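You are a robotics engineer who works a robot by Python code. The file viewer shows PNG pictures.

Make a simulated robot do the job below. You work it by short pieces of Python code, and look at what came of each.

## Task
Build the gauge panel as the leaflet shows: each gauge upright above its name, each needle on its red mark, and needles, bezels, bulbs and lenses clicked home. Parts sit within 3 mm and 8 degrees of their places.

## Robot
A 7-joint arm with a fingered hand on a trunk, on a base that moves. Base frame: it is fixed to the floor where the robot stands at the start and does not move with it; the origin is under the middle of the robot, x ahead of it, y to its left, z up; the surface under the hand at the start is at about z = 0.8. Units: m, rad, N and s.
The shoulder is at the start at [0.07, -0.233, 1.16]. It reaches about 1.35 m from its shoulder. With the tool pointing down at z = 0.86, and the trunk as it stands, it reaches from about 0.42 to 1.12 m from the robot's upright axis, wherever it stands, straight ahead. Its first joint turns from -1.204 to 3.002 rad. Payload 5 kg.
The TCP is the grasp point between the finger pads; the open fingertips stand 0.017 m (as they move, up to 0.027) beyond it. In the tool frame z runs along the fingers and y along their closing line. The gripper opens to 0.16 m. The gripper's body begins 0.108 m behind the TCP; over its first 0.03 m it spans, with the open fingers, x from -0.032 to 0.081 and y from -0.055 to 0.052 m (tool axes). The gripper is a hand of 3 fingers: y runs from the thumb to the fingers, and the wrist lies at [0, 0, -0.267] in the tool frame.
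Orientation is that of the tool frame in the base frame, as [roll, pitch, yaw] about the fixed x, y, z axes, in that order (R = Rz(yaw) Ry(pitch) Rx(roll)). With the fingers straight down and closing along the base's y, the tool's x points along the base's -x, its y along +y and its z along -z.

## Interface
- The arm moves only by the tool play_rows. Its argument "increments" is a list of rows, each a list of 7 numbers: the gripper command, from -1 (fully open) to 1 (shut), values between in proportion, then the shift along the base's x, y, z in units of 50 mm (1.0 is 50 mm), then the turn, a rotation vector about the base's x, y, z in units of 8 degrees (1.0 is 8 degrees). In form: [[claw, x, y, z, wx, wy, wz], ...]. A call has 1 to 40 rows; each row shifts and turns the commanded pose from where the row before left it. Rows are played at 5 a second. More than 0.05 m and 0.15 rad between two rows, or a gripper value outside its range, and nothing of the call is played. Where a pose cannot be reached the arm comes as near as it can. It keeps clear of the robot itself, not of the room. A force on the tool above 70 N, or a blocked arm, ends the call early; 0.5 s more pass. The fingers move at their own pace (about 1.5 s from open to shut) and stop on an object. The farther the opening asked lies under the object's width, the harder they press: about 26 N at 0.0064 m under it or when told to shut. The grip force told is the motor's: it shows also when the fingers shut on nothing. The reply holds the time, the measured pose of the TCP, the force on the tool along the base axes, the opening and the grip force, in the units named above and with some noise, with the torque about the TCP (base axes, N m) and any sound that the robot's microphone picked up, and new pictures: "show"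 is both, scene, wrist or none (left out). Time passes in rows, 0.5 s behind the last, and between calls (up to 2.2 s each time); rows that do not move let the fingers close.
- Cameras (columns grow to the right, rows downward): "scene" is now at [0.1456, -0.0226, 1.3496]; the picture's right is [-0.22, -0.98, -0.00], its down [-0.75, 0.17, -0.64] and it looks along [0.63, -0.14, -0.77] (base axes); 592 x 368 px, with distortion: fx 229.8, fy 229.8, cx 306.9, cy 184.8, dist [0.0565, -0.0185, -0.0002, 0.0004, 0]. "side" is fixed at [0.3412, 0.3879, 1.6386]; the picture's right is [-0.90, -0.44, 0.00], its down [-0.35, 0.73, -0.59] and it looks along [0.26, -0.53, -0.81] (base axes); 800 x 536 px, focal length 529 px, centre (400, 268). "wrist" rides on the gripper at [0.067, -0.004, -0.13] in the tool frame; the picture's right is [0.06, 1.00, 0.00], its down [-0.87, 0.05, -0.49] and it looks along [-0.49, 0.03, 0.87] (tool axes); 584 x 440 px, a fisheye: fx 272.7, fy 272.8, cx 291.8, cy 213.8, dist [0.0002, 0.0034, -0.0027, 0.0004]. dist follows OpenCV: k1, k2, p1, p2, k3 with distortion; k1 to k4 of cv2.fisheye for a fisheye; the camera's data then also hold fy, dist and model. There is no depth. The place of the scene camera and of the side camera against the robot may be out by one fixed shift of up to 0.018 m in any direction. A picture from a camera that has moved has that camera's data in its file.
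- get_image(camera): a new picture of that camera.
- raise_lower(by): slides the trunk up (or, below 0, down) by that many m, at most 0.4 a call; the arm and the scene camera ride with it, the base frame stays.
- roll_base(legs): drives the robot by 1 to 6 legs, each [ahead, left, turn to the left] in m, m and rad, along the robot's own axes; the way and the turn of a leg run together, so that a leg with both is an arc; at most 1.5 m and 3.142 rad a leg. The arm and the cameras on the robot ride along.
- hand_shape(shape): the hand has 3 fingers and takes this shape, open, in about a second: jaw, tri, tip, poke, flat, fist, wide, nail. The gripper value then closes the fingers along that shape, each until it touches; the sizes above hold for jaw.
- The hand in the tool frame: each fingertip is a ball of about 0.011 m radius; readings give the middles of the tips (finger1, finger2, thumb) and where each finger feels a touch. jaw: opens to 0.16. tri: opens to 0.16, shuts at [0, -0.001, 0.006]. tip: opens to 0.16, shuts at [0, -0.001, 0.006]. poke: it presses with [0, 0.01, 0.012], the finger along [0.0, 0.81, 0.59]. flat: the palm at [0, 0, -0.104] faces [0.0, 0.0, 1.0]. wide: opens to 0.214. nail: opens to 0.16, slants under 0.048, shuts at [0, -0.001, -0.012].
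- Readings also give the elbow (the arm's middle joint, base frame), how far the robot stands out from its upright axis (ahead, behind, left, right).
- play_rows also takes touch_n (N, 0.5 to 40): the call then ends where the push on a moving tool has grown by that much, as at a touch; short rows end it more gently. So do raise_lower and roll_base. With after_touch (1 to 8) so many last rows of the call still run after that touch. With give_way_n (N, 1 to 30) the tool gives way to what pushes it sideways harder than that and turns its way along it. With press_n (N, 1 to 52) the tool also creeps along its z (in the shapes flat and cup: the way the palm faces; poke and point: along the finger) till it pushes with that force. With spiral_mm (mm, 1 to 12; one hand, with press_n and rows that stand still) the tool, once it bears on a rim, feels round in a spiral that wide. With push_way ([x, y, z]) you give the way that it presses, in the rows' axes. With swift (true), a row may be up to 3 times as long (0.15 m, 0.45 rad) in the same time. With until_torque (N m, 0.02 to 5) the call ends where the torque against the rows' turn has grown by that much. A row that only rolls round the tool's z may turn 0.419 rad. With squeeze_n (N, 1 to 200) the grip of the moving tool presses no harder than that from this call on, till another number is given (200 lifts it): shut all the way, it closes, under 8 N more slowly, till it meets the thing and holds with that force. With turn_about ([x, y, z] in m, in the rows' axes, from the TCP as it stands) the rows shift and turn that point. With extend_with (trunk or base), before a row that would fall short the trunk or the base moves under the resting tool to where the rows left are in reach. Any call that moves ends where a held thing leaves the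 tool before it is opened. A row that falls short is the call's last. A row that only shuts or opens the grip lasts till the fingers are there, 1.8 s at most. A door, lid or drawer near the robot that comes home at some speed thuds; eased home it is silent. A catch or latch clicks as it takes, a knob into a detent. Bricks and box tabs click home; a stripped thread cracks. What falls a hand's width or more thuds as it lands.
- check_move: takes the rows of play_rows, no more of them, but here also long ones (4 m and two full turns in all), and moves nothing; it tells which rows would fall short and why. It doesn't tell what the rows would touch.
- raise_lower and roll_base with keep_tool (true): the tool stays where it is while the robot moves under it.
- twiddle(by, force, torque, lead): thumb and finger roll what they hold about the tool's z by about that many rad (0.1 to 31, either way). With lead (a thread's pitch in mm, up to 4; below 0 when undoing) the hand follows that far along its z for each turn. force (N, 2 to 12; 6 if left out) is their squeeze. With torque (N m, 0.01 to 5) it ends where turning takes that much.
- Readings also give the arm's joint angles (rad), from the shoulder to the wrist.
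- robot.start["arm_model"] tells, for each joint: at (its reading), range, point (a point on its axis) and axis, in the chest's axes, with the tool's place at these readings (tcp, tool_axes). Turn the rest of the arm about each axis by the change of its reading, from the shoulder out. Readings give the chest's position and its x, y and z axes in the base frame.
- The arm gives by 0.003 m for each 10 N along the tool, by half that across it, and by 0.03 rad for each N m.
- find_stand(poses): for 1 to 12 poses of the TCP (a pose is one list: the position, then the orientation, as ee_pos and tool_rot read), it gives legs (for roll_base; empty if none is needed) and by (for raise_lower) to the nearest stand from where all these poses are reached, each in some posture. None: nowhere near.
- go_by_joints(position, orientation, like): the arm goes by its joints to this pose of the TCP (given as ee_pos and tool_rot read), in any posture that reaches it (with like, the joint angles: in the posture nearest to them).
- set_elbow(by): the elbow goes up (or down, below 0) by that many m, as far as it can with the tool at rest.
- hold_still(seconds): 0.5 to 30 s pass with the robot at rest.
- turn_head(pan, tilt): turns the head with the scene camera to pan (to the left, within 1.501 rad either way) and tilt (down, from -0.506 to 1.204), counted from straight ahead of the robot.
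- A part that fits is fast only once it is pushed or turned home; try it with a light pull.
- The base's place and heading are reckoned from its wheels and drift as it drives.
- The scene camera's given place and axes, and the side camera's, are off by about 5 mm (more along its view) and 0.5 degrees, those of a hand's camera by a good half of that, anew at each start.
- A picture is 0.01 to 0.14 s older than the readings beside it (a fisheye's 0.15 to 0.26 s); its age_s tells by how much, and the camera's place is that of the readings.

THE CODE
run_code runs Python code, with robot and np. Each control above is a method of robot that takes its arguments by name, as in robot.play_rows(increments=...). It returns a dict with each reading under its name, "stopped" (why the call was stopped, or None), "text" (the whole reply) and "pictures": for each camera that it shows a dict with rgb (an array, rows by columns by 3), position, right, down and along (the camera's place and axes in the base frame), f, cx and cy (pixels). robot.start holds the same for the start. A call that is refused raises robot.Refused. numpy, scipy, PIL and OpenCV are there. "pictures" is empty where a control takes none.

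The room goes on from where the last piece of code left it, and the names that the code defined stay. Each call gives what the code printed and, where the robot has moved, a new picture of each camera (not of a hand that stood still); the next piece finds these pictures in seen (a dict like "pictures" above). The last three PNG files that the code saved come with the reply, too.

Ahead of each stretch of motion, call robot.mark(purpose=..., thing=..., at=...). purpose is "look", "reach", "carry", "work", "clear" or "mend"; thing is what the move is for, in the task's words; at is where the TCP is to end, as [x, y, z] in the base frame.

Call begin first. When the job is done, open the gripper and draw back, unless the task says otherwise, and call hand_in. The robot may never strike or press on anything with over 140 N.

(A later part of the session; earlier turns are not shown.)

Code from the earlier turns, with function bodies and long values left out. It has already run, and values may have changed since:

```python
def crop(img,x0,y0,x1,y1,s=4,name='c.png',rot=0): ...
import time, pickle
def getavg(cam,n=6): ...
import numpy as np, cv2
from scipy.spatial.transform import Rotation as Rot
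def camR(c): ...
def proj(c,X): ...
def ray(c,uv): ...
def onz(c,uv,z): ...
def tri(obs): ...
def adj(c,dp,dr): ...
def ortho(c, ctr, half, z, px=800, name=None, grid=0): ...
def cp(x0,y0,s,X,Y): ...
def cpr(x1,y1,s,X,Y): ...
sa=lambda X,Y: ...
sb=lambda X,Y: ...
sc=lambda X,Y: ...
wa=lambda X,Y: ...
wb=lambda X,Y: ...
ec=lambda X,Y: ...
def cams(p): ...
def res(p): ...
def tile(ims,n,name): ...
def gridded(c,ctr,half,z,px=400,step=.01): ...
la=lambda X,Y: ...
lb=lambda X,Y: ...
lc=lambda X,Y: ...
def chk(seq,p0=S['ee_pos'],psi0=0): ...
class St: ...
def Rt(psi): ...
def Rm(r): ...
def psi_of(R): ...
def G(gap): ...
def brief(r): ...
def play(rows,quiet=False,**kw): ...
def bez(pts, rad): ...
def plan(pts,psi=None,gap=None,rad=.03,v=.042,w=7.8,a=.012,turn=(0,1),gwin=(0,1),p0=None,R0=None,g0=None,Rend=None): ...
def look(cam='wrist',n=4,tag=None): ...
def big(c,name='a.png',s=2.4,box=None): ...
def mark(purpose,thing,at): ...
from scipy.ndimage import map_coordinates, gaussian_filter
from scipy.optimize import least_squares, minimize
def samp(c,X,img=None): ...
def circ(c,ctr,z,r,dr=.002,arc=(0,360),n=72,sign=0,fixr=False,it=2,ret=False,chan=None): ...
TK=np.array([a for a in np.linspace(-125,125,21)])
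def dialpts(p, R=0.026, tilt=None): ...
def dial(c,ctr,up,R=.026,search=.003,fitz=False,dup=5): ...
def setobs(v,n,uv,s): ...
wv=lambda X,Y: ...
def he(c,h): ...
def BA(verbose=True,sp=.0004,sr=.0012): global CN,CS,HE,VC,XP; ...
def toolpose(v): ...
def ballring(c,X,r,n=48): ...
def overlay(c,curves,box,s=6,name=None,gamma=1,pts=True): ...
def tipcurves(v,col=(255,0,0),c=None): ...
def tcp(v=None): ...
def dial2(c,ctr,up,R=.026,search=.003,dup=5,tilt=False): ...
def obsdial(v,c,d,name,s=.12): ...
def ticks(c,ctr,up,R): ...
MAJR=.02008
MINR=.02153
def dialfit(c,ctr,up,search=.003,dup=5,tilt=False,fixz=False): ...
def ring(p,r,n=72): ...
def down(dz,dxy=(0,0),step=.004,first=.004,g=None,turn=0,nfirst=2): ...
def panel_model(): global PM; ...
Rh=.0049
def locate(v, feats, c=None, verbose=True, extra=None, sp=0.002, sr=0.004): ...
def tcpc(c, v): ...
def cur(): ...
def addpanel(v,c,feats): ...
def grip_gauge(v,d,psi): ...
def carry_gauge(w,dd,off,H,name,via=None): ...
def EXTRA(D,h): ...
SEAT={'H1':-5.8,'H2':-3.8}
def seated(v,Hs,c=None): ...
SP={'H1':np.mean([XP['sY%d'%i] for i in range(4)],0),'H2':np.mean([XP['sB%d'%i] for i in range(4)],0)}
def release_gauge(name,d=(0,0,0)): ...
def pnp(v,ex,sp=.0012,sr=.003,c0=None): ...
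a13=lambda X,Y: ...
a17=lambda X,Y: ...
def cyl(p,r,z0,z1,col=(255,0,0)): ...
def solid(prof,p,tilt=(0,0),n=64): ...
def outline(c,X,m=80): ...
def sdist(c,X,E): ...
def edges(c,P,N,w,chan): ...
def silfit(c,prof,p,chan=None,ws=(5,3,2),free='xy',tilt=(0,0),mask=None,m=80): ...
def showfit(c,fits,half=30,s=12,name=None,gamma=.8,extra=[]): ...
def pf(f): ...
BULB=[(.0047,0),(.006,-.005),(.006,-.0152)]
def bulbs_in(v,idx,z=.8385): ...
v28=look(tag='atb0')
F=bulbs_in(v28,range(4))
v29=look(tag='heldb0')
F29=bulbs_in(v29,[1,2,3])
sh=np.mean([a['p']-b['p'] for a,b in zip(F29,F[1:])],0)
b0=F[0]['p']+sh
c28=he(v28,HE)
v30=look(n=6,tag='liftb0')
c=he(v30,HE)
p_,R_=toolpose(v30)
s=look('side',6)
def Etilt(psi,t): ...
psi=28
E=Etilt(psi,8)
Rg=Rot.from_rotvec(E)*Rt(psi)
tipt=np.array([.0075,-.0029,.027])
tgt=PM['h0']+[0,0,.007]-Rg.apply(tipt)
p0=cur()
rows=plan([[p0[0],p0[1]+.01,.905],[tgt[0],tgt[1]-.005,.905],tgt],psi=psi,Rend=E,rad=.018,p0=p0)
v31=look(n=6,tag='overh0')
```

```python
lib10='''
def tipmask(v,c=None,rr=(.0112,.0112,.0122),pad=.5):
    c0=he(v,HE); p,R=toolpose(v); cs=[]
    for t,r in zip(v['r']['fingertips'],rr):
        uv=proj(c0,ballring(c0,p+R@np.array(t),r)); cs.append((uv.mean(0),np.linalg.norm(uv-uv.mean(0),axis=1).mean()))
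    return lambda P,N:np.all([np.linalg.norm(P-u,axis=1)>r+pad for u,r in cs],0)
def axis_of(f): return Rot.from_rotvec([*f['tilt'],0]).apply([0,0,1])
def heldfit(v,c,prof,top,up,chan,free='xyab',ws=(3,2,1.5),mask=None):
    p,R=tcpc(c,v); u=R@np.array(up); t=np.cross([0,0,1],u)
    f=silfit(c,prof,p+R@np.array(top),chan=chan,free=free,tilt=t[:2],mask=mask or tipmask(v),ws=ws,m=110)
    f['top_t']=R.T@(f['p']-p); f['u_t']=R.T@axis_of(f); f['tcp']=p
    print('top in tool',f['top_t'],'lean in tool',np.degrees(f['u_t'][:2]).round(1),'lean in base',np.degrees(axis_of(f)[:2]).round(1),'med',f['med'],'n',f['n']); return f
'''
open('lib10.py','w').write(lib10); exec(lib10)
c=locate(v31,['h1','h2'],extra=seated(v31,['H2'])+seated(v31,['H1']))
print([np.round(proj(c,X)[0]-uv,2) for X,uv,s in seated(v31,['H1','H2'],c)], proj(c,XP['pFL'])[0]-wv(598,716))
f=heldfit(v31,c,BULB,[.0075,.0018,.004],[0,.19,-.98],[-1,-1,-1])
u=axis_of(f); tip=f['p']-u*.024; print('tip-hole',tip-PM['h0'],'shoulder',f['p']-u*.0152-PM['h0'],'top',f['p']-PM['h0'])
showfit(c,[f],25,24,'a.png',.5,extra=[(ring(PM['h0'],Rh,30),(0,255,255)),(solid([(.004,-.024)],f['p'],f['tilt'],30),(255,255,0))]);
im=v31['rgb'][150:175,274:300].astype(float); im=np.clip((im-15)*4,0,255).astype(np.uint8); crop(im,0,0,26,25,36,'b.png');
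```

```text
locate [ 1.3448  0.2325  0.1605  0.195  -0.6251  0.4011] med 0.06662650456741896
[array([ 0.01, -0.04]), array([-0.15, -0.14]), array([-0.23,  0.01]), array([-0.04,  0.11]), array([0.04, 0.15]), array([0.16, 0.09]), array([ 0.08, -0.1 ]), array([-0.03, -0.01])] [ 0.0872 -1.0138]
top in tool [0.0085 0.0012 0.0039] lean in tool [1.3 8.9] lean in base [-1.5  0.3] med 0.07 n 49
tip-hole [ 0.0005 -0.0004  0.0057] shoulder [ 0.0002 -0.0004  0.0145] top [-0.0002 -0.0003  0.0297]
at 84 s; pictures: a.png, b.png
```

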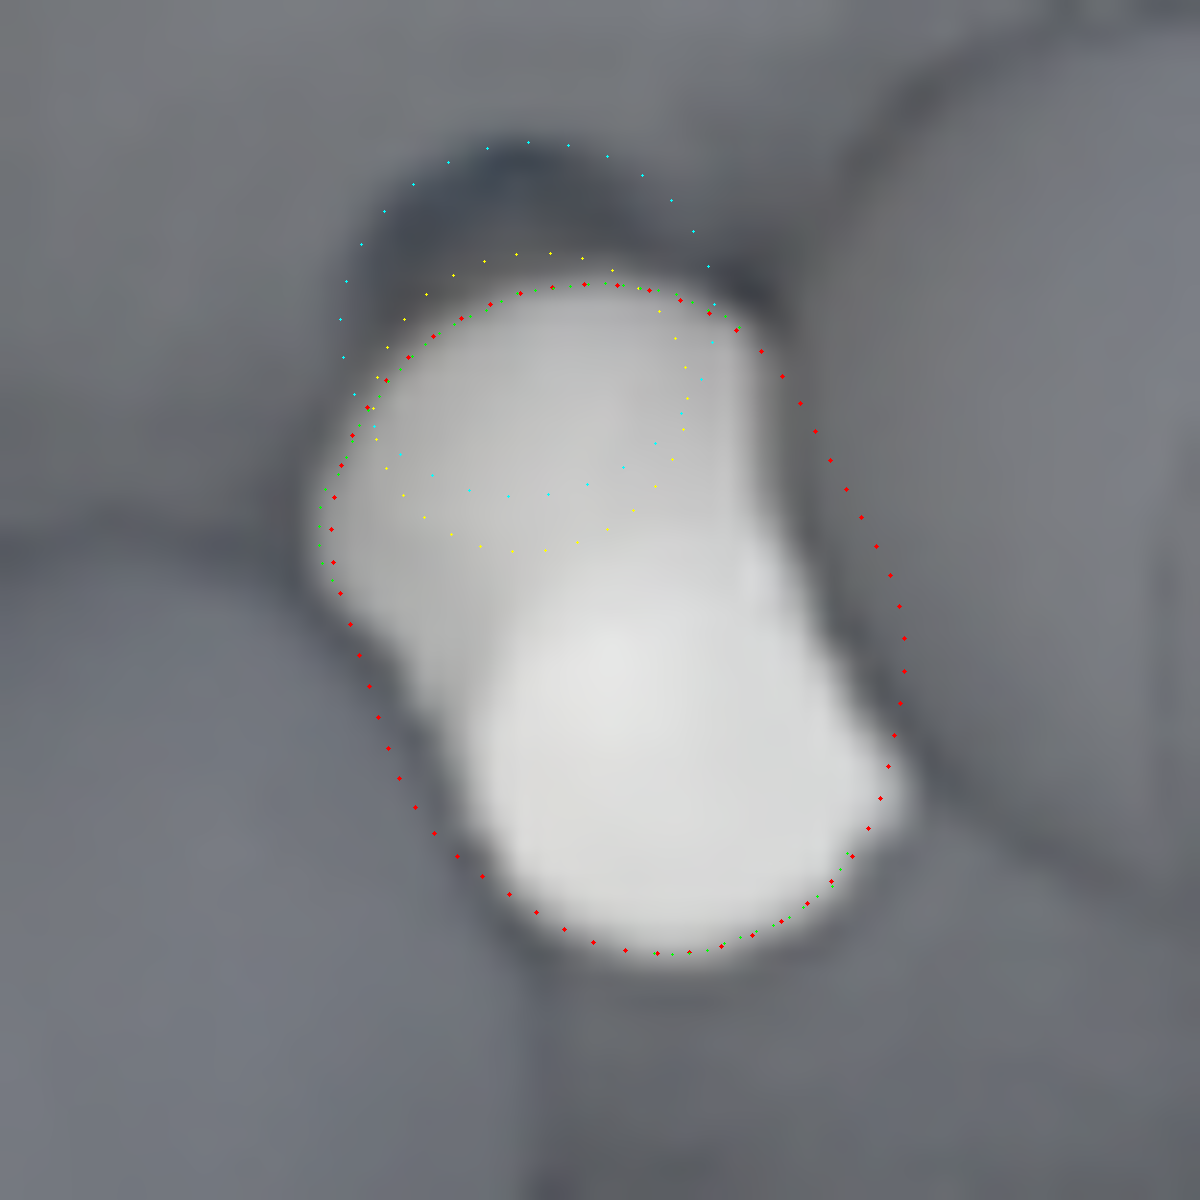

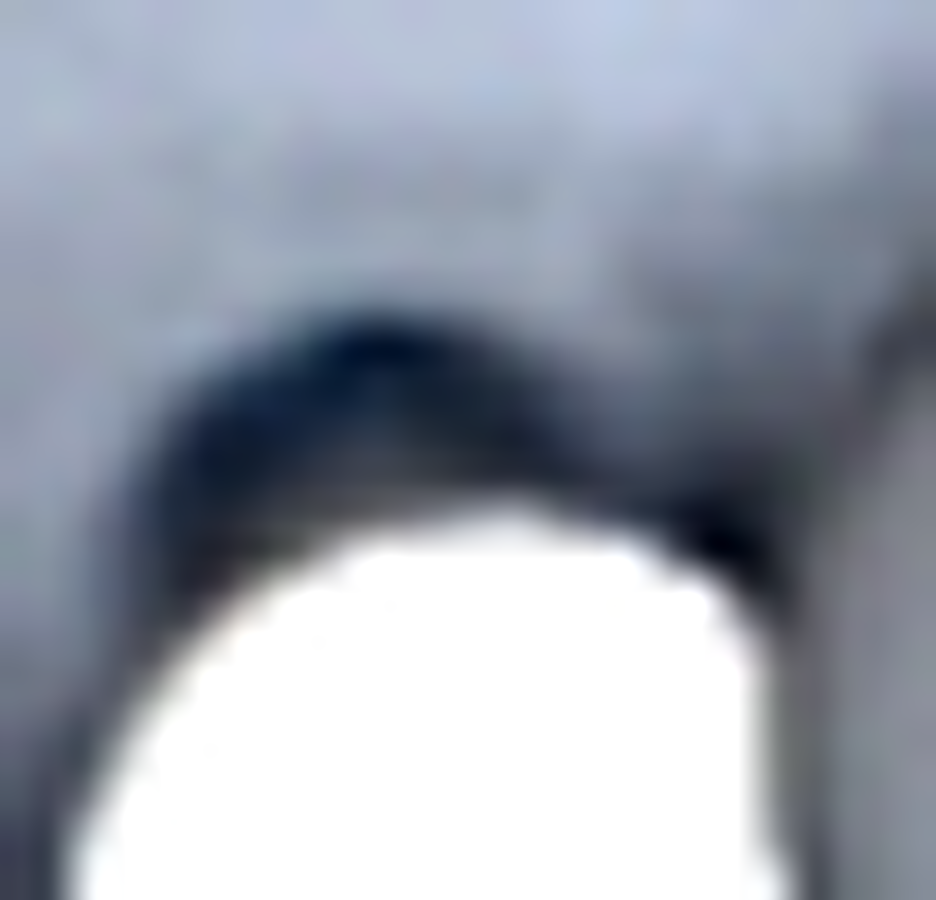

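```python
mark('work','bulb',f['tcp']-[0,0,.0145])
r=play(down(.016,(-.0003,.0003),step=.002,first=.003),touch_n=2.5)
v32=look(n=4,tag='inh0'); c=locate(v32,['h1','h2'],extra=seated(v32,['H2'])+seated(v32,['H1']))
f2=heldfit(v32,c,BULB,f['top_t'],f['u_t'],[-1,-1,-1]); u=axis_of(f2); print('shoulder',f2['p']-u*.0152-PM['h0'],'top',f2['p']-PM['h0'])
showfit(c,[f2],25,24,'a.png',.5,extra=[(ring(PM['h0'],Rh,30),(0,255,255))]);
```

```text
t 85.7 pos [0.6296, 0.1259, 0.8747] psi 28.11 tilt [-3.78  6.83] F [-0.1, -0.2, 0.2] M [-0.02, 0.0, -0.02] gap 0.0016 grip 6.6 stop stopped in row 8: the force on the tool changed by as much as was asked; the commanded pose now lies on the row's line, as far along as the tool got
    fingertips: [[0.0147, 0.0134, 0.006], [-0.0154, 0.0063, 0.0039], [-0.0003, -0.0111, 0.0046]]
    touch: [[0.0106, 0.0057, 0.0077], -, [0.0036, -0.0051, 0.0072]]
    joint angles: [1.986, 0.216, -1.925, 1.927, -1.054, 0.335, 1.246]
    joints allow a turn about the tool's z of: [1.745, -4.538]
    stopped in row 8: the force on the tool changed by as much as was asked; the commanded pose now lies on the row's line, as far along as the tool got
locate [ 0.9139  0.0509  0.6911  1.5687 -0.2313  3.0954] med 0.07056833192165185
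top in tool [0.0087 0.0013 0.0039] lean in tool [1.6 9.6] lean in base [-2.2  0.8] med 0.11 n 50
shoulder [0.     0.0004 0.0032] top [-0.0005  0.0006  0.0184]
at 86 s; pictures: scene, wrist, side, a.png
```

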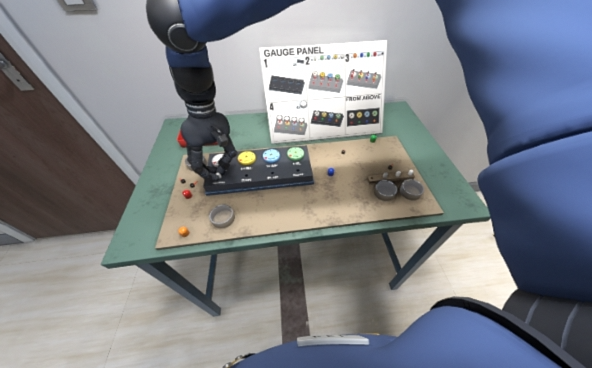

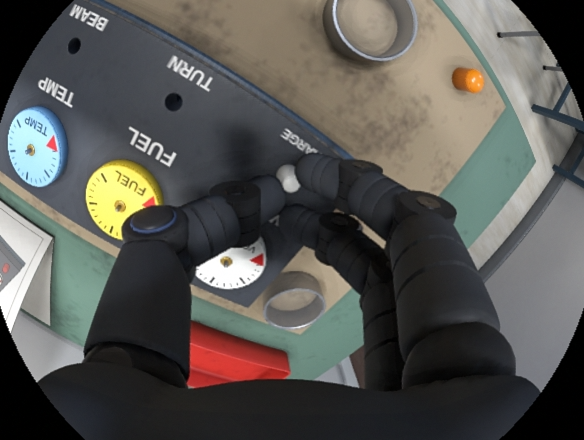

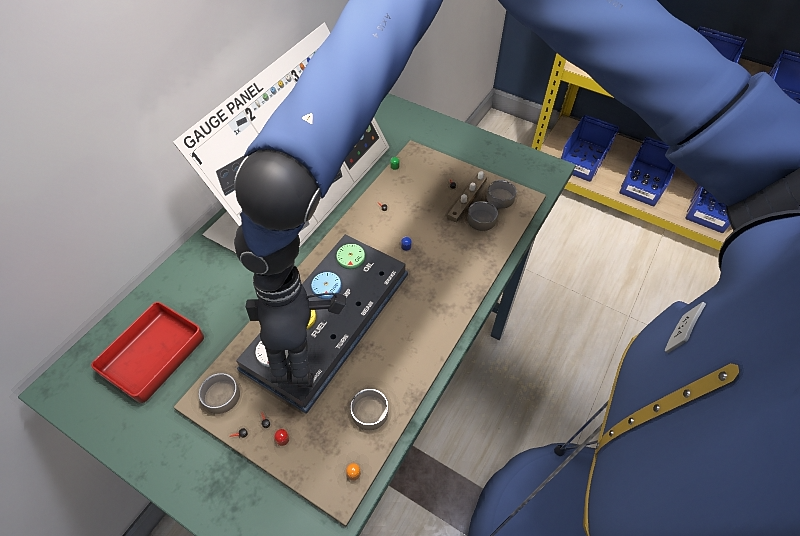

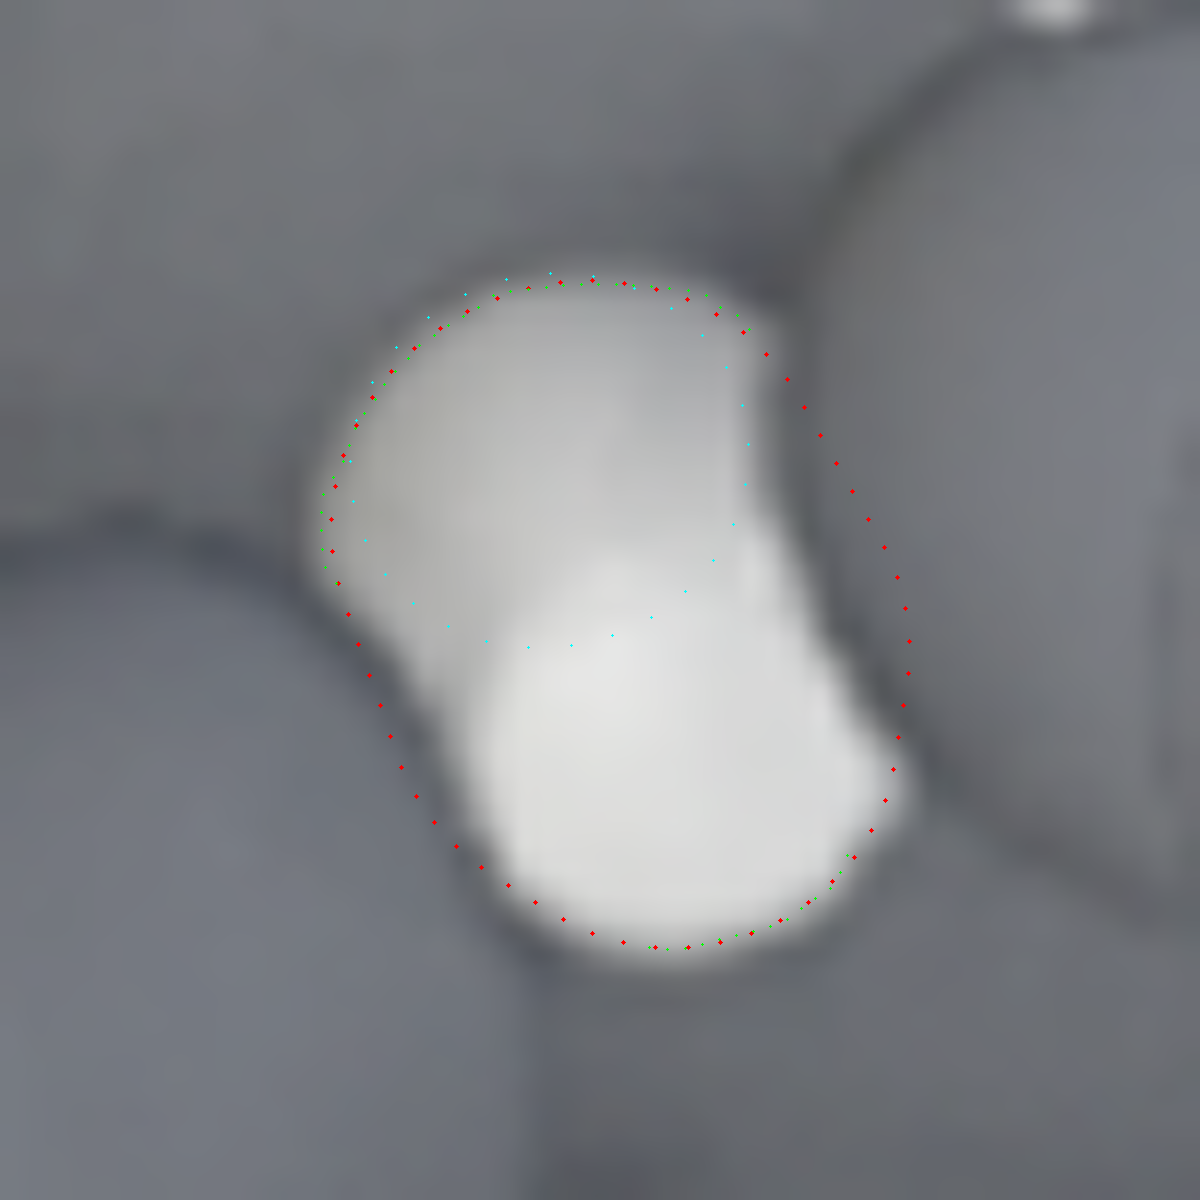

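```python
p0=f2['tcp']; VG=np.array([.008,-.001,0])
tgt=PM['h0']-Rt(28).apply(VG); tgt[2]=.8865; print(p0,tgt)
g=G(.013)
rows=[[g,0,0,.0005/.05,0,0,0]]+plan([tgt],psi=28,v=.005,a=.004,w=3,p0=p0+[0,0,.0005],g0=g)
print(np.array(rows)); r=play(rows)
v33=look(n=4,tag='aboveh0'); c=locate(v33,['h1','h2'],extra=seated(v33,['H2'])+seated(v33,['H1']))
p_,R_=tcpc(c,v33); print('hole in tool',R_.T@(PM['h0']-p_))
f3=silfit(c,BULB,PM['h0']+[0,0,.017],chan=[-1,-1,-1],free='xy',mask=tipmask(v33)); pf(f3); print(f3['p']-PM['h0'])
f3=silfit(c,BULB,PM['h0']+[0,0,.017],chan=[-1,-1,-1],free='z',mask=tipmask(v33)); pf(f3); print(f3['p']-PM['h0'])
showfit(c,[f3],25,24,'a.png',.5,extra=[(ring(PM['h0'],Rh,30),(0,255,255))]);
```

```text
[0.6311 0.1279 0.8742] [0.6297 0.1295 0.8865]
[[ 0.8375  0.      0.      0.01    0.      0.      0.    ]
 [ 0.8375 -0.0042  0.0046  0.035  -0.0969 -0.0534 -0.0014]
 [ 0.8375 -0.0099  0.011   0.0828 -0.3315 -0.1828 -0.0049]
 [ 0.8375 -0.0099  0.011   0.0828 -0.3313 -0.183  -0.0049]
 [ 0.8375 -0.0042  0.0046  0.035  -0.0968 -0.0535 -0.0014]]
t 87.7 pos [0.6277, 0.1283, 0.8866] psi 27.94 tilt [0.03 0.44] F [-1.1, -0.6, 0.1] M [-0.02, -0.01, 0.01] gap 0.0138 grip 0.0 stop None
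    fingertips: [[0.0147, 0.0168, 0.0064], [-0.015, 0.0162, 0.0058], [0.0001, -0.0177, 0.005]]
    joint angles: [2.039, 0.136, -1.934, 1.922, -1.133, 0.33, 1.288]
    joints allow a turn about the tool's z of: [1.745, -4.538]
locate [ 1.2985  0.1655 -1.8774  0.5746  4.0898 -0.3656] med 0.08092750539104342
hole in tool [ 0.0074 -0.0003  0.0327]
p [0.6228 0.1244 0.8691] tilt [0. 0.] s 1.000 med 0.36 n 80
[-0.0004 -0.0004  0.017 ]
p [0.6231 0.1248 0.8683] tilt [0. 0.] s 1.000 med 0.49 n 80
[0.     0.     0.0162]
at 88 s; pictures: scene, wrist, side, a.png
```

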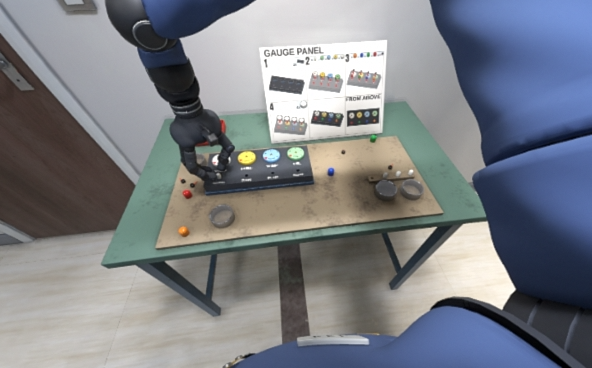

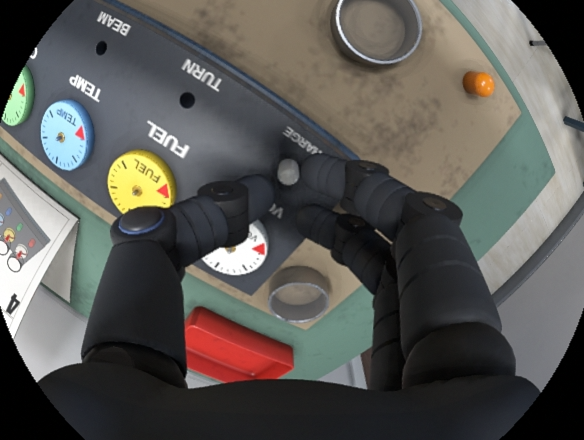

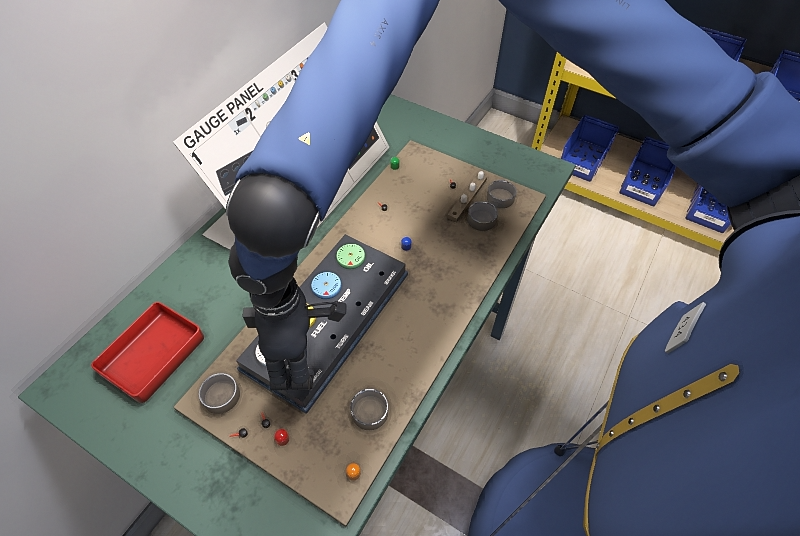

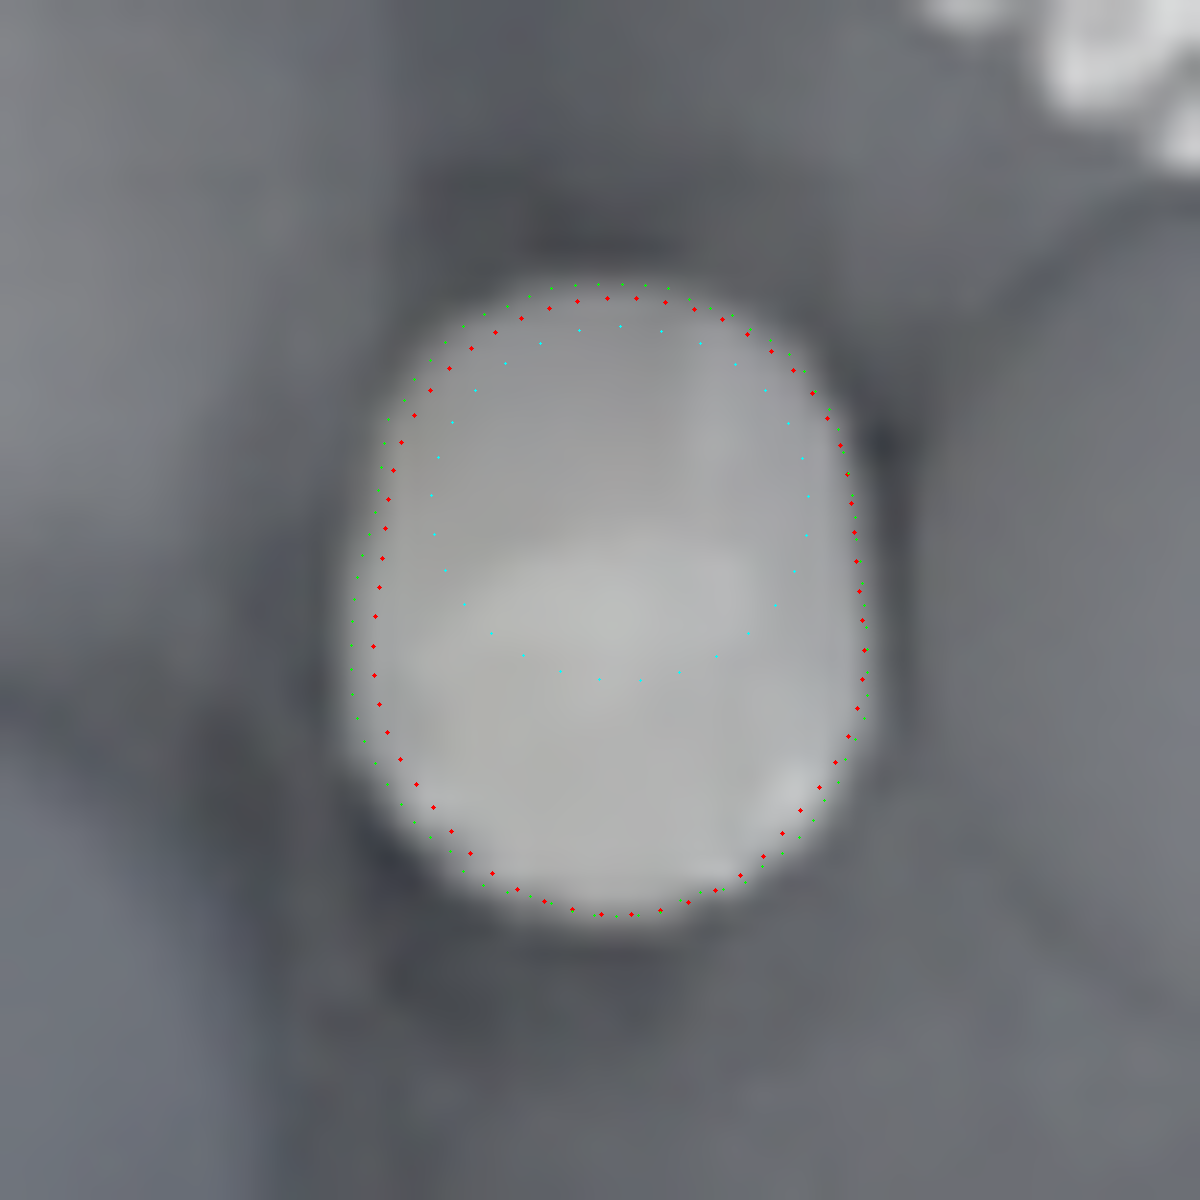

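```python
Z0=[0,0,0,0,0,0]
r=play([[1,*Z0]],squeeze_n=12)
r=play([[1,*Z0]]*8,press_n=12)
v34=look(n=2,tag='pressh0'); print(tcp(v34)); overlay(v34,[],(237,130,337,230),12,'a.png',.6);
```

```text
t 88.8 pos [0.6277, 0.1288, 0.8865] psi 27.94 tilt [0.03 0.44] F [-0.5, 0.0, -0.3] M [-0.01, -0.03, 0.01] gap 0.0 grip 11.4 stop None
    mean force: [0.16, -0.22, -0.17]
    fingertips: [[0.0146, 0.0062, 0.0052], [-0.0147, 0.0067, 0.0048], [0.0001, -0.008, 0.0029]]
    joint angles: [2.039, 0.134, -1.934, 1.922, -1.133, 0.332, 1.288]
    joints allow a turn about the tool's z of: [1.745, -4.538]
t 90.7 pos [0.6271, 0.1294, 0.8819] psi 27.94 tilt [-0.02  0.29] F [-1.1, -1.2, 10.8] M [-0.09, 0.07, -0.02] gap 0.0 grip 12.0 stop None
    mean force: [-1.29, -0.78, 8.38]
    fingertips: [[0.0149, 0.0075, 0.0068], [-0.0149, 0.0046, 0.0051], [0.0, -0.0064, 0.0035]]
    touch: [[0.0094, 0.0043, 0.0146], -, [0.0021, -0.0034, 0.0105]]
    joint angles: [2.028, 0.133, -1.936, 1.916, -1.134, 0.325, 1.285]
    joints allow a turn about the tool's z of: [1.745, -4.538]
    heard: snap
[0.6289 0.129  0.8806]
at 91 s; pictures: scene, wrist, side, a.png
```

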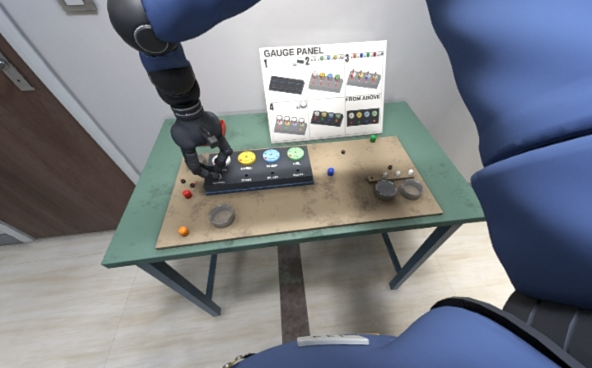

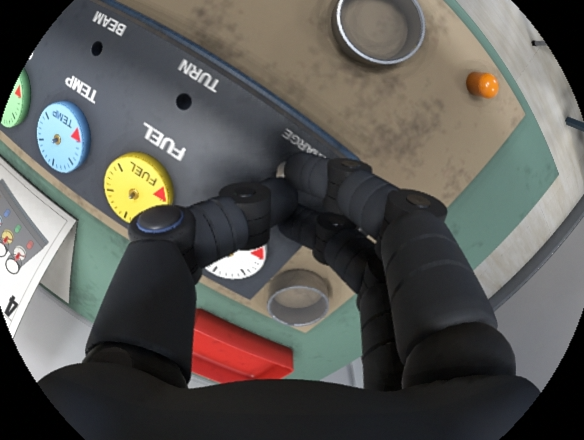

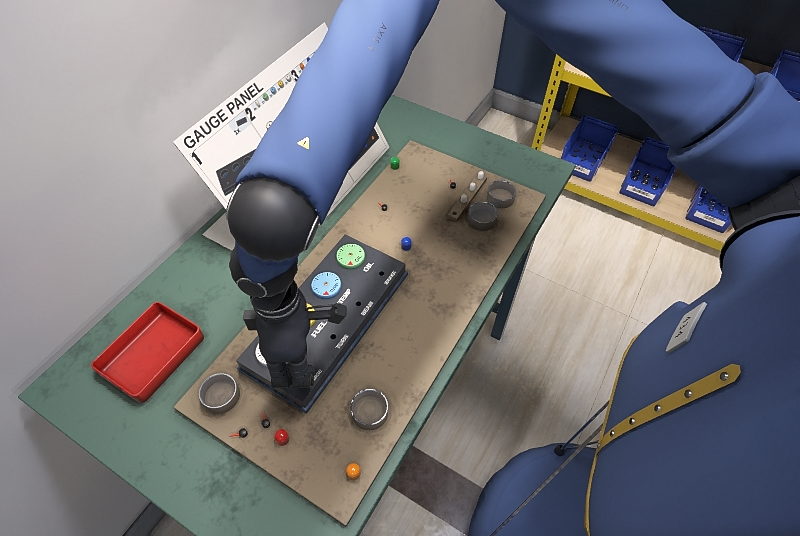

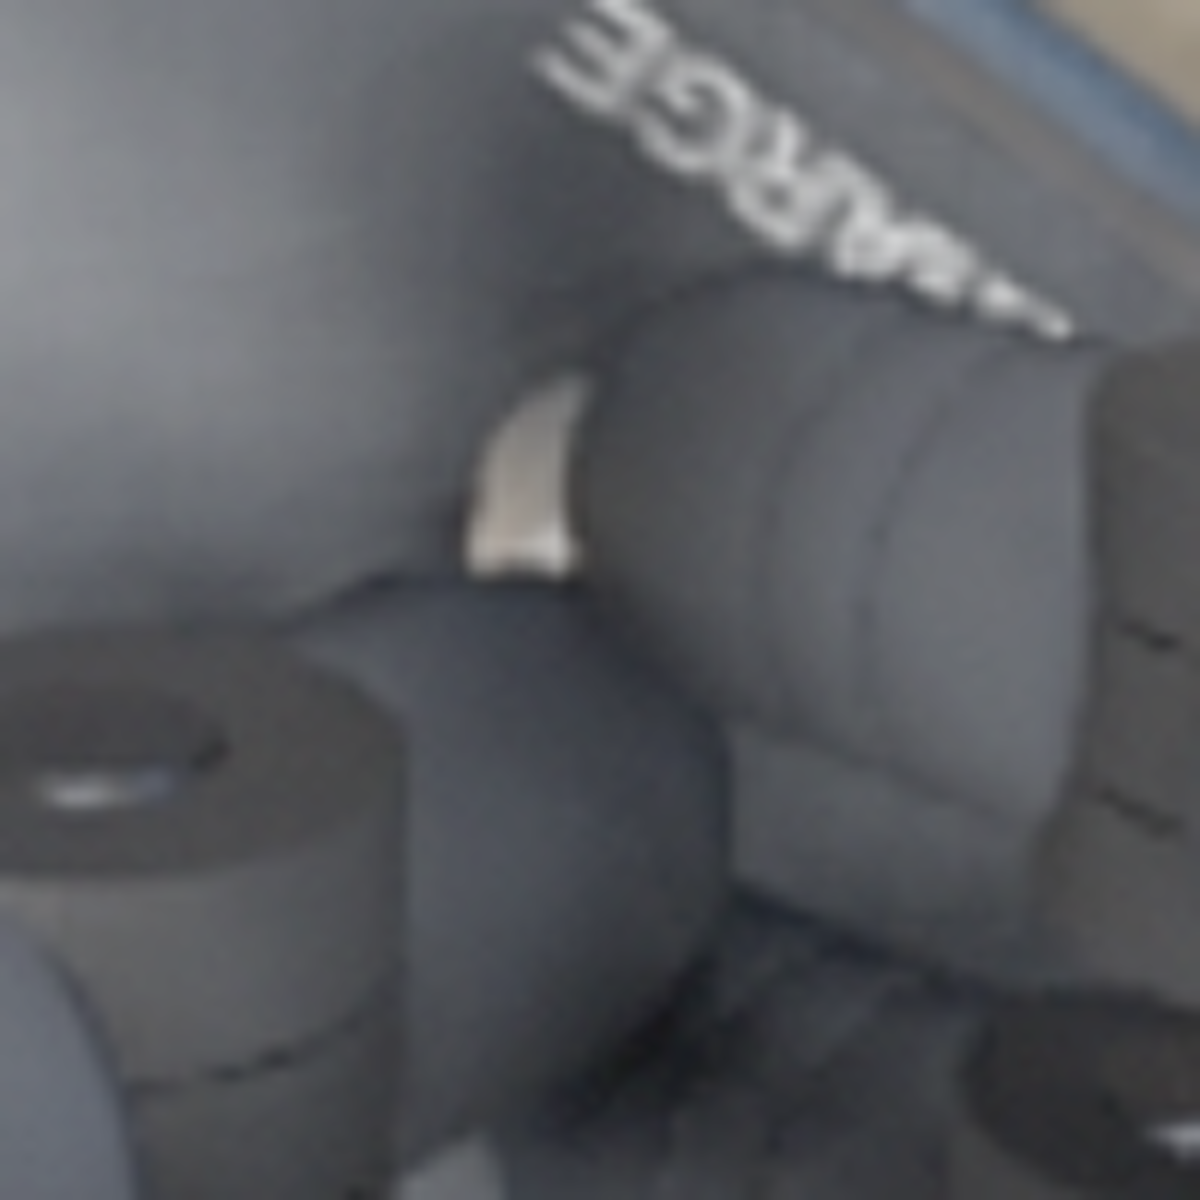

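```python
g=G(.013)
r=play([[1,0,0,.003/.05,0,0,0],[g,*Z0],[g,0,0,-.003/.05,0,0,0],[g,0,0,-.003/.05,0,0,0],[g,0,0,-.002/.05,0,0,0]],touch_n=6)
print(cur())
```

```text
t 93.2 pos [0.6273, 0.1288, 0.8739] psi 27.94 tilt [0.08 0.34] F [1.9, 0.6, 3.8] M [-0.11, -0.07, 0.01] gap 0.0124 grip 0.0 stop None
    fingertips: [[0.0148, 0.0162, 0.0069], [-0.0149, 0.016, 0.0061], [-0.0003, -0.0182, 0.0053]]
    touch: [[0.0193, 0.0138, 0.0192], -, [0.0026, -0.0209, 0.019]]
    joint angles: [2.018, 0.131, -1.939, 1.92, -1.131, 0.307, 1.288]
    joints allow a turn about the tool's z of: [1.745, -4.538]
[0.6277 0.1277 0.8732]
at 93 s; pictures: scene, wrist, side
```

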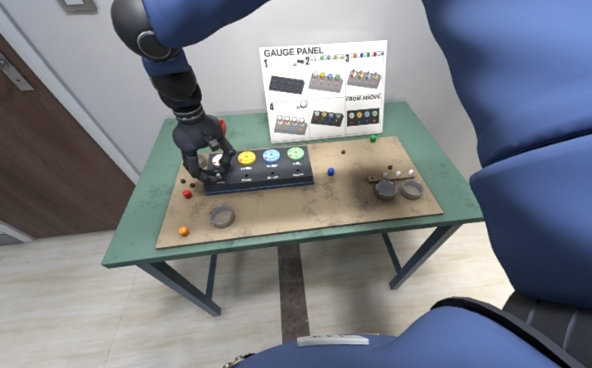

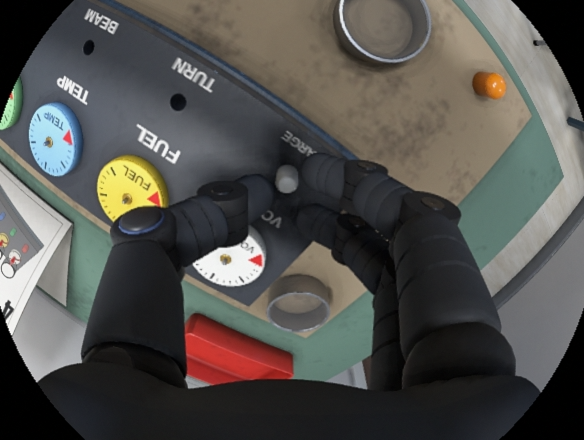

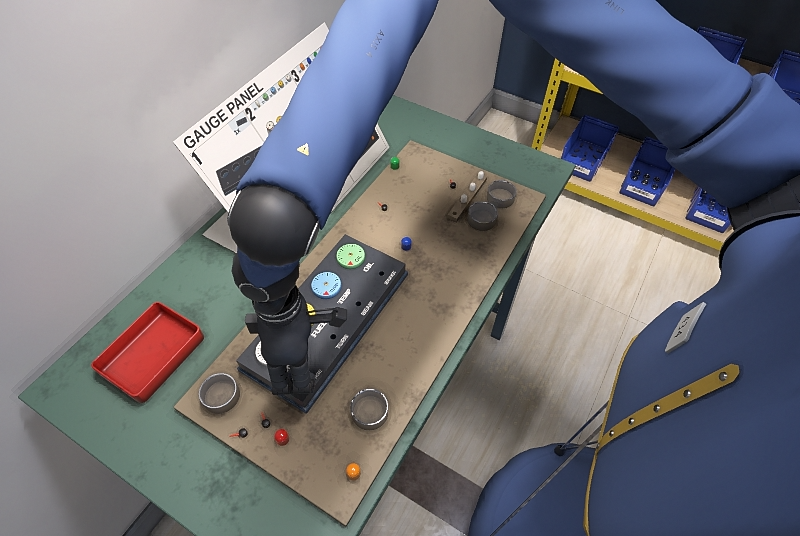

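```python
v35=look(n=2,tag='pre-pull'); c=locate(v35,['h1','h2'],extra=seated(v35,['H2'])+seated(v35,['H1']))
f3=silfit(c,BULB,PM['h0']+[0,0,.016],chan=[-1,-1,-1],free='z',mask=tipmask(v35)); print(f3['p']-PM['h0'],tcpc(c,v35)[0])
r=play([[G(.012),0,0,.001/.05,0,0,0],[1,*Z0],[1,0,0,.001/.05,0,0,0],[1,0,0,.0012/.05,0,0,0],[1,*Z0],[1,*Z0],[1,*Z0]],squeeze_n=7)
v36=look(n=2,tag='pull'); c=locate(v36,['h1','h2'],extra=seated(v36,['H2'])+seated(v36,['H1']))
f3=silfit(c,BULB,PM['h0']+[0,0,.016],chan=[-1,-1,-1],free='z',mask=tipmask(v36)); print(f3['p']-PM['h0'],tcpc(c,v36)[0])
showfit(c,[f3],25,24,'a.png',.5);
```

```text
locate [ 1.0826  2.0227 -0.6059  2.6612 -2.3034 -1.3158] med 0.0974005802629333
[0.     0.     0.0154] [0.6294 0.1293 0.8723]
t 95.4 pos [0.6271, 0.1281, 0.8743] psi 27.94 tilt [0.03 0.44] F [-1.6, 1.4, -1.4] M [0.02, -0.03, 0.01] gap 0.0034 grip 2.9 stop None
    mean force: [0.03, -0.18, -1.29]
    fingertips: [[0.015, 0.0116, 0.0069], [-0.0152, 0.0082, 0.0051], [-0.0005, -0.0149, 0.005]]
    touch: [[0.0093, 0.0041, 0.0084], -, [0.0038, -0.0066, 0.0088]]
    joint angles: [2.019, 0.134, -1.937, 1.922, -1.133, 0.311, 1.288]
    joints allow a turn about the tool's z of: [1.745, -4.538]
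locate [-0.3963  0.9683  0.1789  1.5036 -1.2217  0.0157] med 0.09636021843863982
[0.     0.     0.0157] [0.6288 0.1286 0.8737]
at 95 s; pictures: scene, wrist, side, a.png
```

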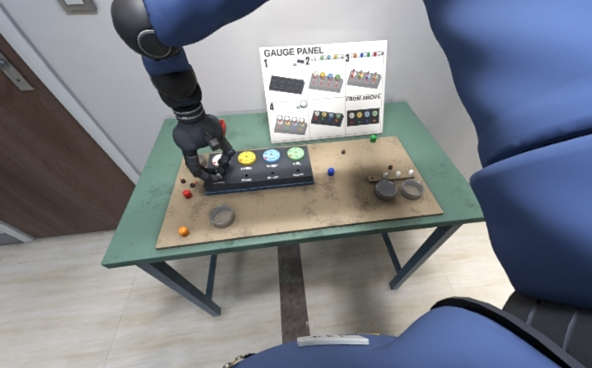

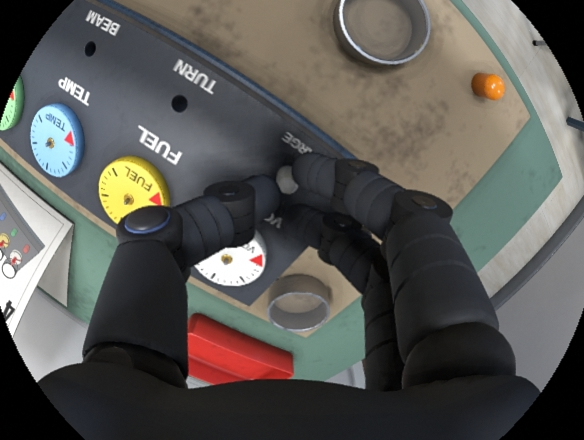

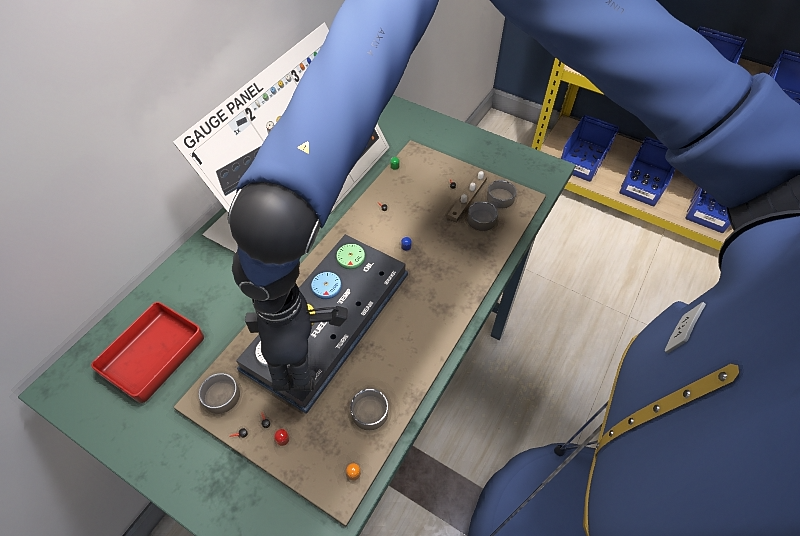

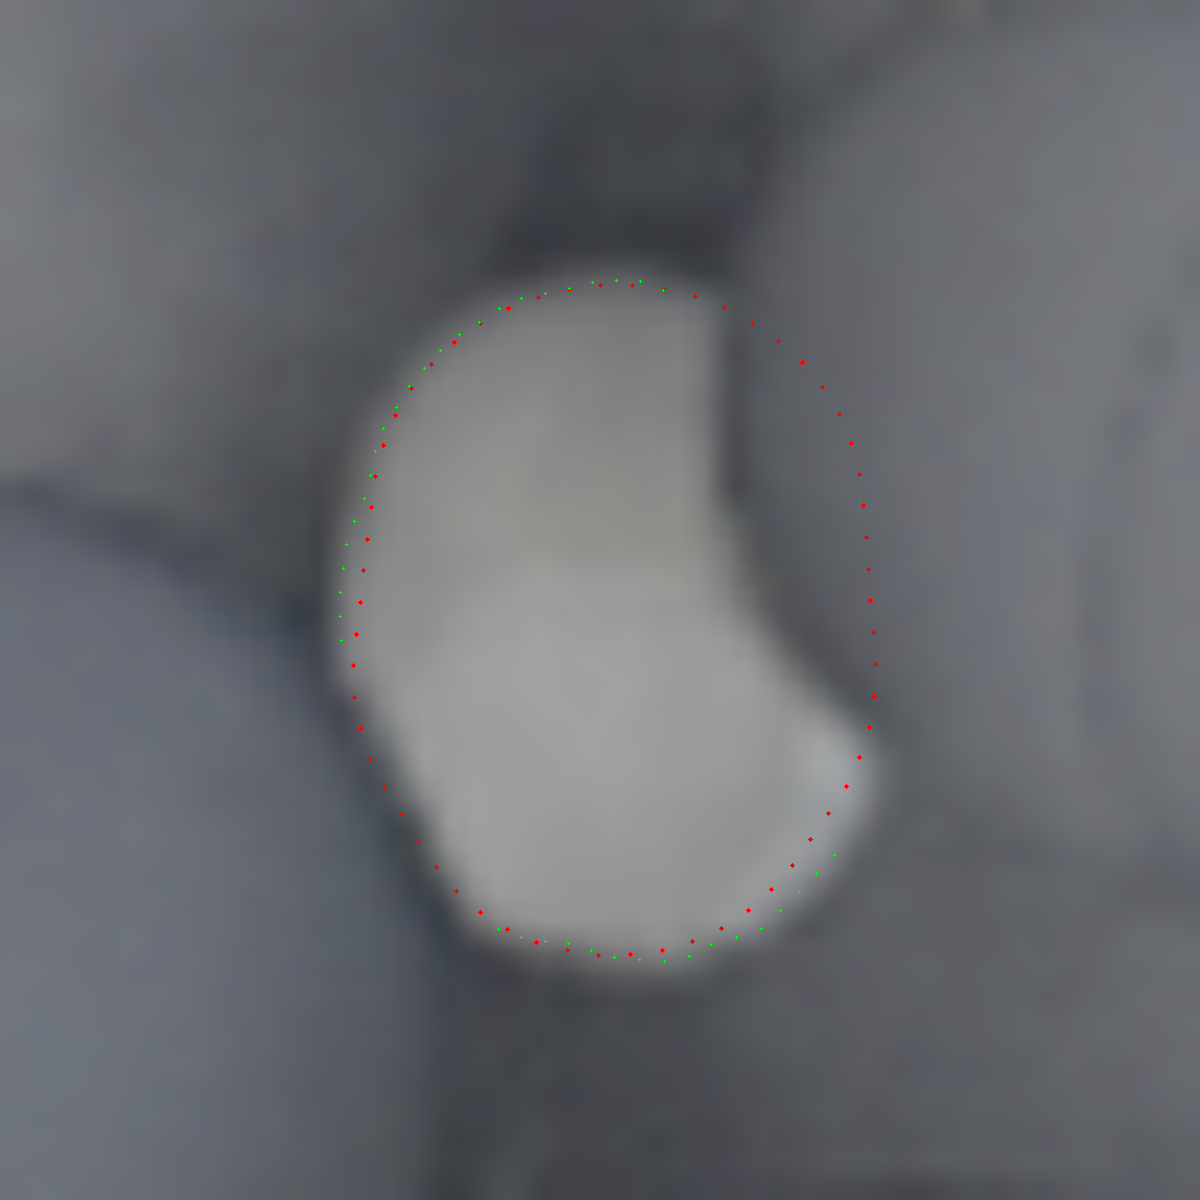

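```python
lib11='''
_PN=np.array([(690,420),(640,415),(590,430),(500,440),(430,490),(330,495),(290,560),(200,840),(0,900),(0,1056),(1402,1056),(1402,900),(1240,900),(1200,770),(1100,550),(1090,480),(1000,455),(920,410),(850,375),(740,365),(705,400),(690,490),(670,520),(760,610),(865,710),(880,930),(460,930),(465,650),(620,580),(680,490)])/2.4
_PW=np.array([(590,420),(530,415),(490,432),(410,445),(340,500),(230,505),(210,570),(185,860),(0,900),(0,1056),(1402,1056),(1402,900),(1240,900),(1215,770),(1165,550),(1165,505),(1060,472),(1000,410),(930,385),(830,370),(795,410),(800,490),(780,545),(865,620),(945,710),(905,930),(445,930),(395,645),(540,580),(590,500)])/2.4
def handmask(v):
    g=v['r']['finger_gap']; k=np.clip((g-.002)/.043,0,1.7); P=_PN+(_PW-_PN)*k
    m=np.zeros((440,584),np.uint8); cv2.fillPoly(m,[P.astype(np.int32)],1)
    if v['r']['shape']=='nail' and 'NAILMASK' in globals(): m|=NAILMASK
    if g>.03 and v['r']['finger_force']>3: cv2.circle(m,(291,195),62,1,-1)
    m=cv2.dilate(m,np.ones((9,9),np.uint8)); yy,xx=np.mgrid[:440,:584]; m[np.hypot(xx-292,yy-214)>285]=1; m[:3]=1;m[-3:]=1;m[:,:3]=1;m[:,-3:]=1
    return m>0
FREEH=['h1','h2','h3']
def autoloc(v,skip=(),verbose=True,search=.004):
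    c0=he(v,HE); M=handmask(v)
    def vis(X,c=c0):
        uv=np.round(proj(c,X)).astype(int); ok=(uv[:,0]>=0)&(uv[:,0]<584)&(uv[:,1]>=0)&(uv[:,1]<440); uv=np.clip(uv,0,[583,439]); return ok&~M[uv[:,1],uv[:,0]]
    g=gaussian_filter(np.log(v['rgb'].astype(np.float32).mean(2)+10),.6); ON=[];OFF=[];Hs=[]
    for H in SP:
        if H in skip or np.linalg.norm(SP[H]-c0['position'])>.25: continue
        on,off=dialpts(np.array([*SP[H],SEAT[H]]),.0259); k=vis(on)
        if k.mean()>.3: ON.append(on[k]);OFF.append(off.reshape(-1,2,3)[k]);Hs.append(H)
    hs=[h for h in FREEH if h not in skip and vis(ring(PM[h],.007,12)).all() and np.linalg.norm(PM[h]-c0['position'])<.26]
    for h in hs: ON.append(ring(PM[h],.0038,16));OFF.append(np.stack([ring(PM[h],.006,16)]*2,1))
    ON=np.concatenate(ON);OFF=np.concatenate(OFF).reshape(-1,3)
    def val(X): uv=proj(c0,X); return map_coordinates(g,[uv[:,1],uv[:,0]],order=1,mode='nearest')
    rg=np.arange(-search,search+1e-6,.0005)
    _,d=min(((np.clip(val(ON+d)-val(OFF+d).reshape(-1,2).mean(1),-.4,.1).mean(),d) for d in ((dx,dy,dz) for dx in rg for dy in rg for dz in (-.002,0,.002))),key=lambda t:t[0])
    q=np.r_[-np.array(d),0,0,0]
    for it in range(3):
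        c=adj(c0,q[:3],q[3:]); X=[];U=[];W=[]
        for H in Hs:
            T=ticks(c,SP[H],SEAT[H],.0259)
            for i,p in T.items():
                t=np.radians(SEAT[H]+TK[i]); e=np.array([np.cos(t),np.sin(t),0])
                if vis(SP[H]+np.outer([.016,.02,.0245],e),c).all(): X.append(SP[H]+e*(MAJR if i%5==0 else MINR));U.append(proj(c,p)[0]);W.append(.3 if i%5==0 else .5)
        for h in hs:
            p,rr,e=circ(c,PM[h],PM['z'],Rh,.002,sign=1,n=24); X.append(PM[h]);U.append(proj(c,p)[0]);W.append(.12)
        X=np.array(X);U=np.array(U);W=np.array(W)[:,None]
        s=least_squares(lambda q:np.r_[q[:3]/.0015,q[3:]/.003,((proj(adj(c0,q[:3],q[3:]),X)-U)/W).ravel()],q,loss='soft_l1',x_scale=.001); q=s.x
    c=adj(c0,q[:3],q[3:]); cov=np.linalg.inv(s.jac.T@s.jac); p,_=toolpose(v); l=p-[0,0,.02]-c['position']
    J=np.c_[np.eye(3),-np.array([[0,-l[2],l[1]],[l[2],0,-l[0]],[-l[1],l[0],0]])]
    if verbose: print('loc',Hs,hs,(q*1000).round(1),'n',len(X),'med px %.2f'%np.median(np.linalg.norm(proj(c,X)-U,axis=1)),'sd mm',(np.sqrt(np.diag(J@cov@J.T))*1000).round(2))
    return c
def brief(r):
    R=Rm(r); z=R.as_matrix()[:,2]
    s='t %s pos %s psi %.1f tilt %s F %s gap %s grip %s'%(r.get('time'),r['ee_pos'],psi_of(R),np.round(np.degrees(z[:2]),1),r['wrist_force'],r['finger_gap'],r['finger_force'])
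    known=('time','ee_pos','tool_rot','wrist_force','moment','finger_gap','finger_force','shape','elbow','trunk travel','robot x','stands out','chest','head pan','joint')
    ex=[l[:110] for l in r['text'].split('\\n') if not l.startswith(known) and (not l.startswith('fingertips') or 'touch' in r['text'])]
    print(s,' | '.join(ex))
'''
open('lib11.py','w').write(lib11); exec(lib11)
for v in (v31,v32,v33,v35,v36):
    t0=time.time(); c=autoloc(v); c2=locate(v,['h1','h2'],extra=seated(v,['H2'])+seated(v,['H1']),verbose=False); print(tcpc(c,v)[0],tcpc(c2,v)[0],round(time.time()-t0,1))
```

```text
loc ['H1', 'H2', 'H0'] ['h1', 'h2'] [ 1.3  0.3  0.3  0.1 -0.   1.2] n 39 med px 0.15 sd mm [0.11 0.07 0.21]
[0.6312 0.1272 0.8856] [0.6313 0.1271 0.8855] 7.1
loc ['H1', 'H2', 'H0'] ['h1', 'h2'] [1.1 0.  0.7 1.4 0.7 3.2] n 35 med px 0.16 sd mm [0.1  0.07 0.2 ]
[0.6312 0.1279 0.8742] [0.6311 0.1279 0.8742] 7.4
loc ['H1', 'H2', 'H0'] ['h1', 'h2'] [ 1.1 -0.1 -0.9  3.9  4.7  1. ] n 39 med px 0.18 sd mm [0.14 0.1  0.24]
[0.6293 0.1287 0.8858] [0.6297 0.1284 0.8848] 6.7
loc ['H1', 'H2', 'H0'] ['h1', 'h2'] [ 1.   2.2 -0.3  2.7 -1.1 -0.3] n 41 med px 0.16 sd mm [0.12 0.08 0.21]
[0.6292 0.1295 0.8725] [0.6294 0.1293 0.8723] 5.1
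loc ['H1', 'H2', 'H0'] ['h1', 'h2'] [-0.4  1.2  0.4  0.8  0.1  1.3] n 41 med px 0.13 sd mm [0.11 0.08 0.19]
[0.6286 0.1288 0.8739] [0.6288 0.1286 0.8737] 5.8
at 95 s; pictures: none, as the robot has not moved
```

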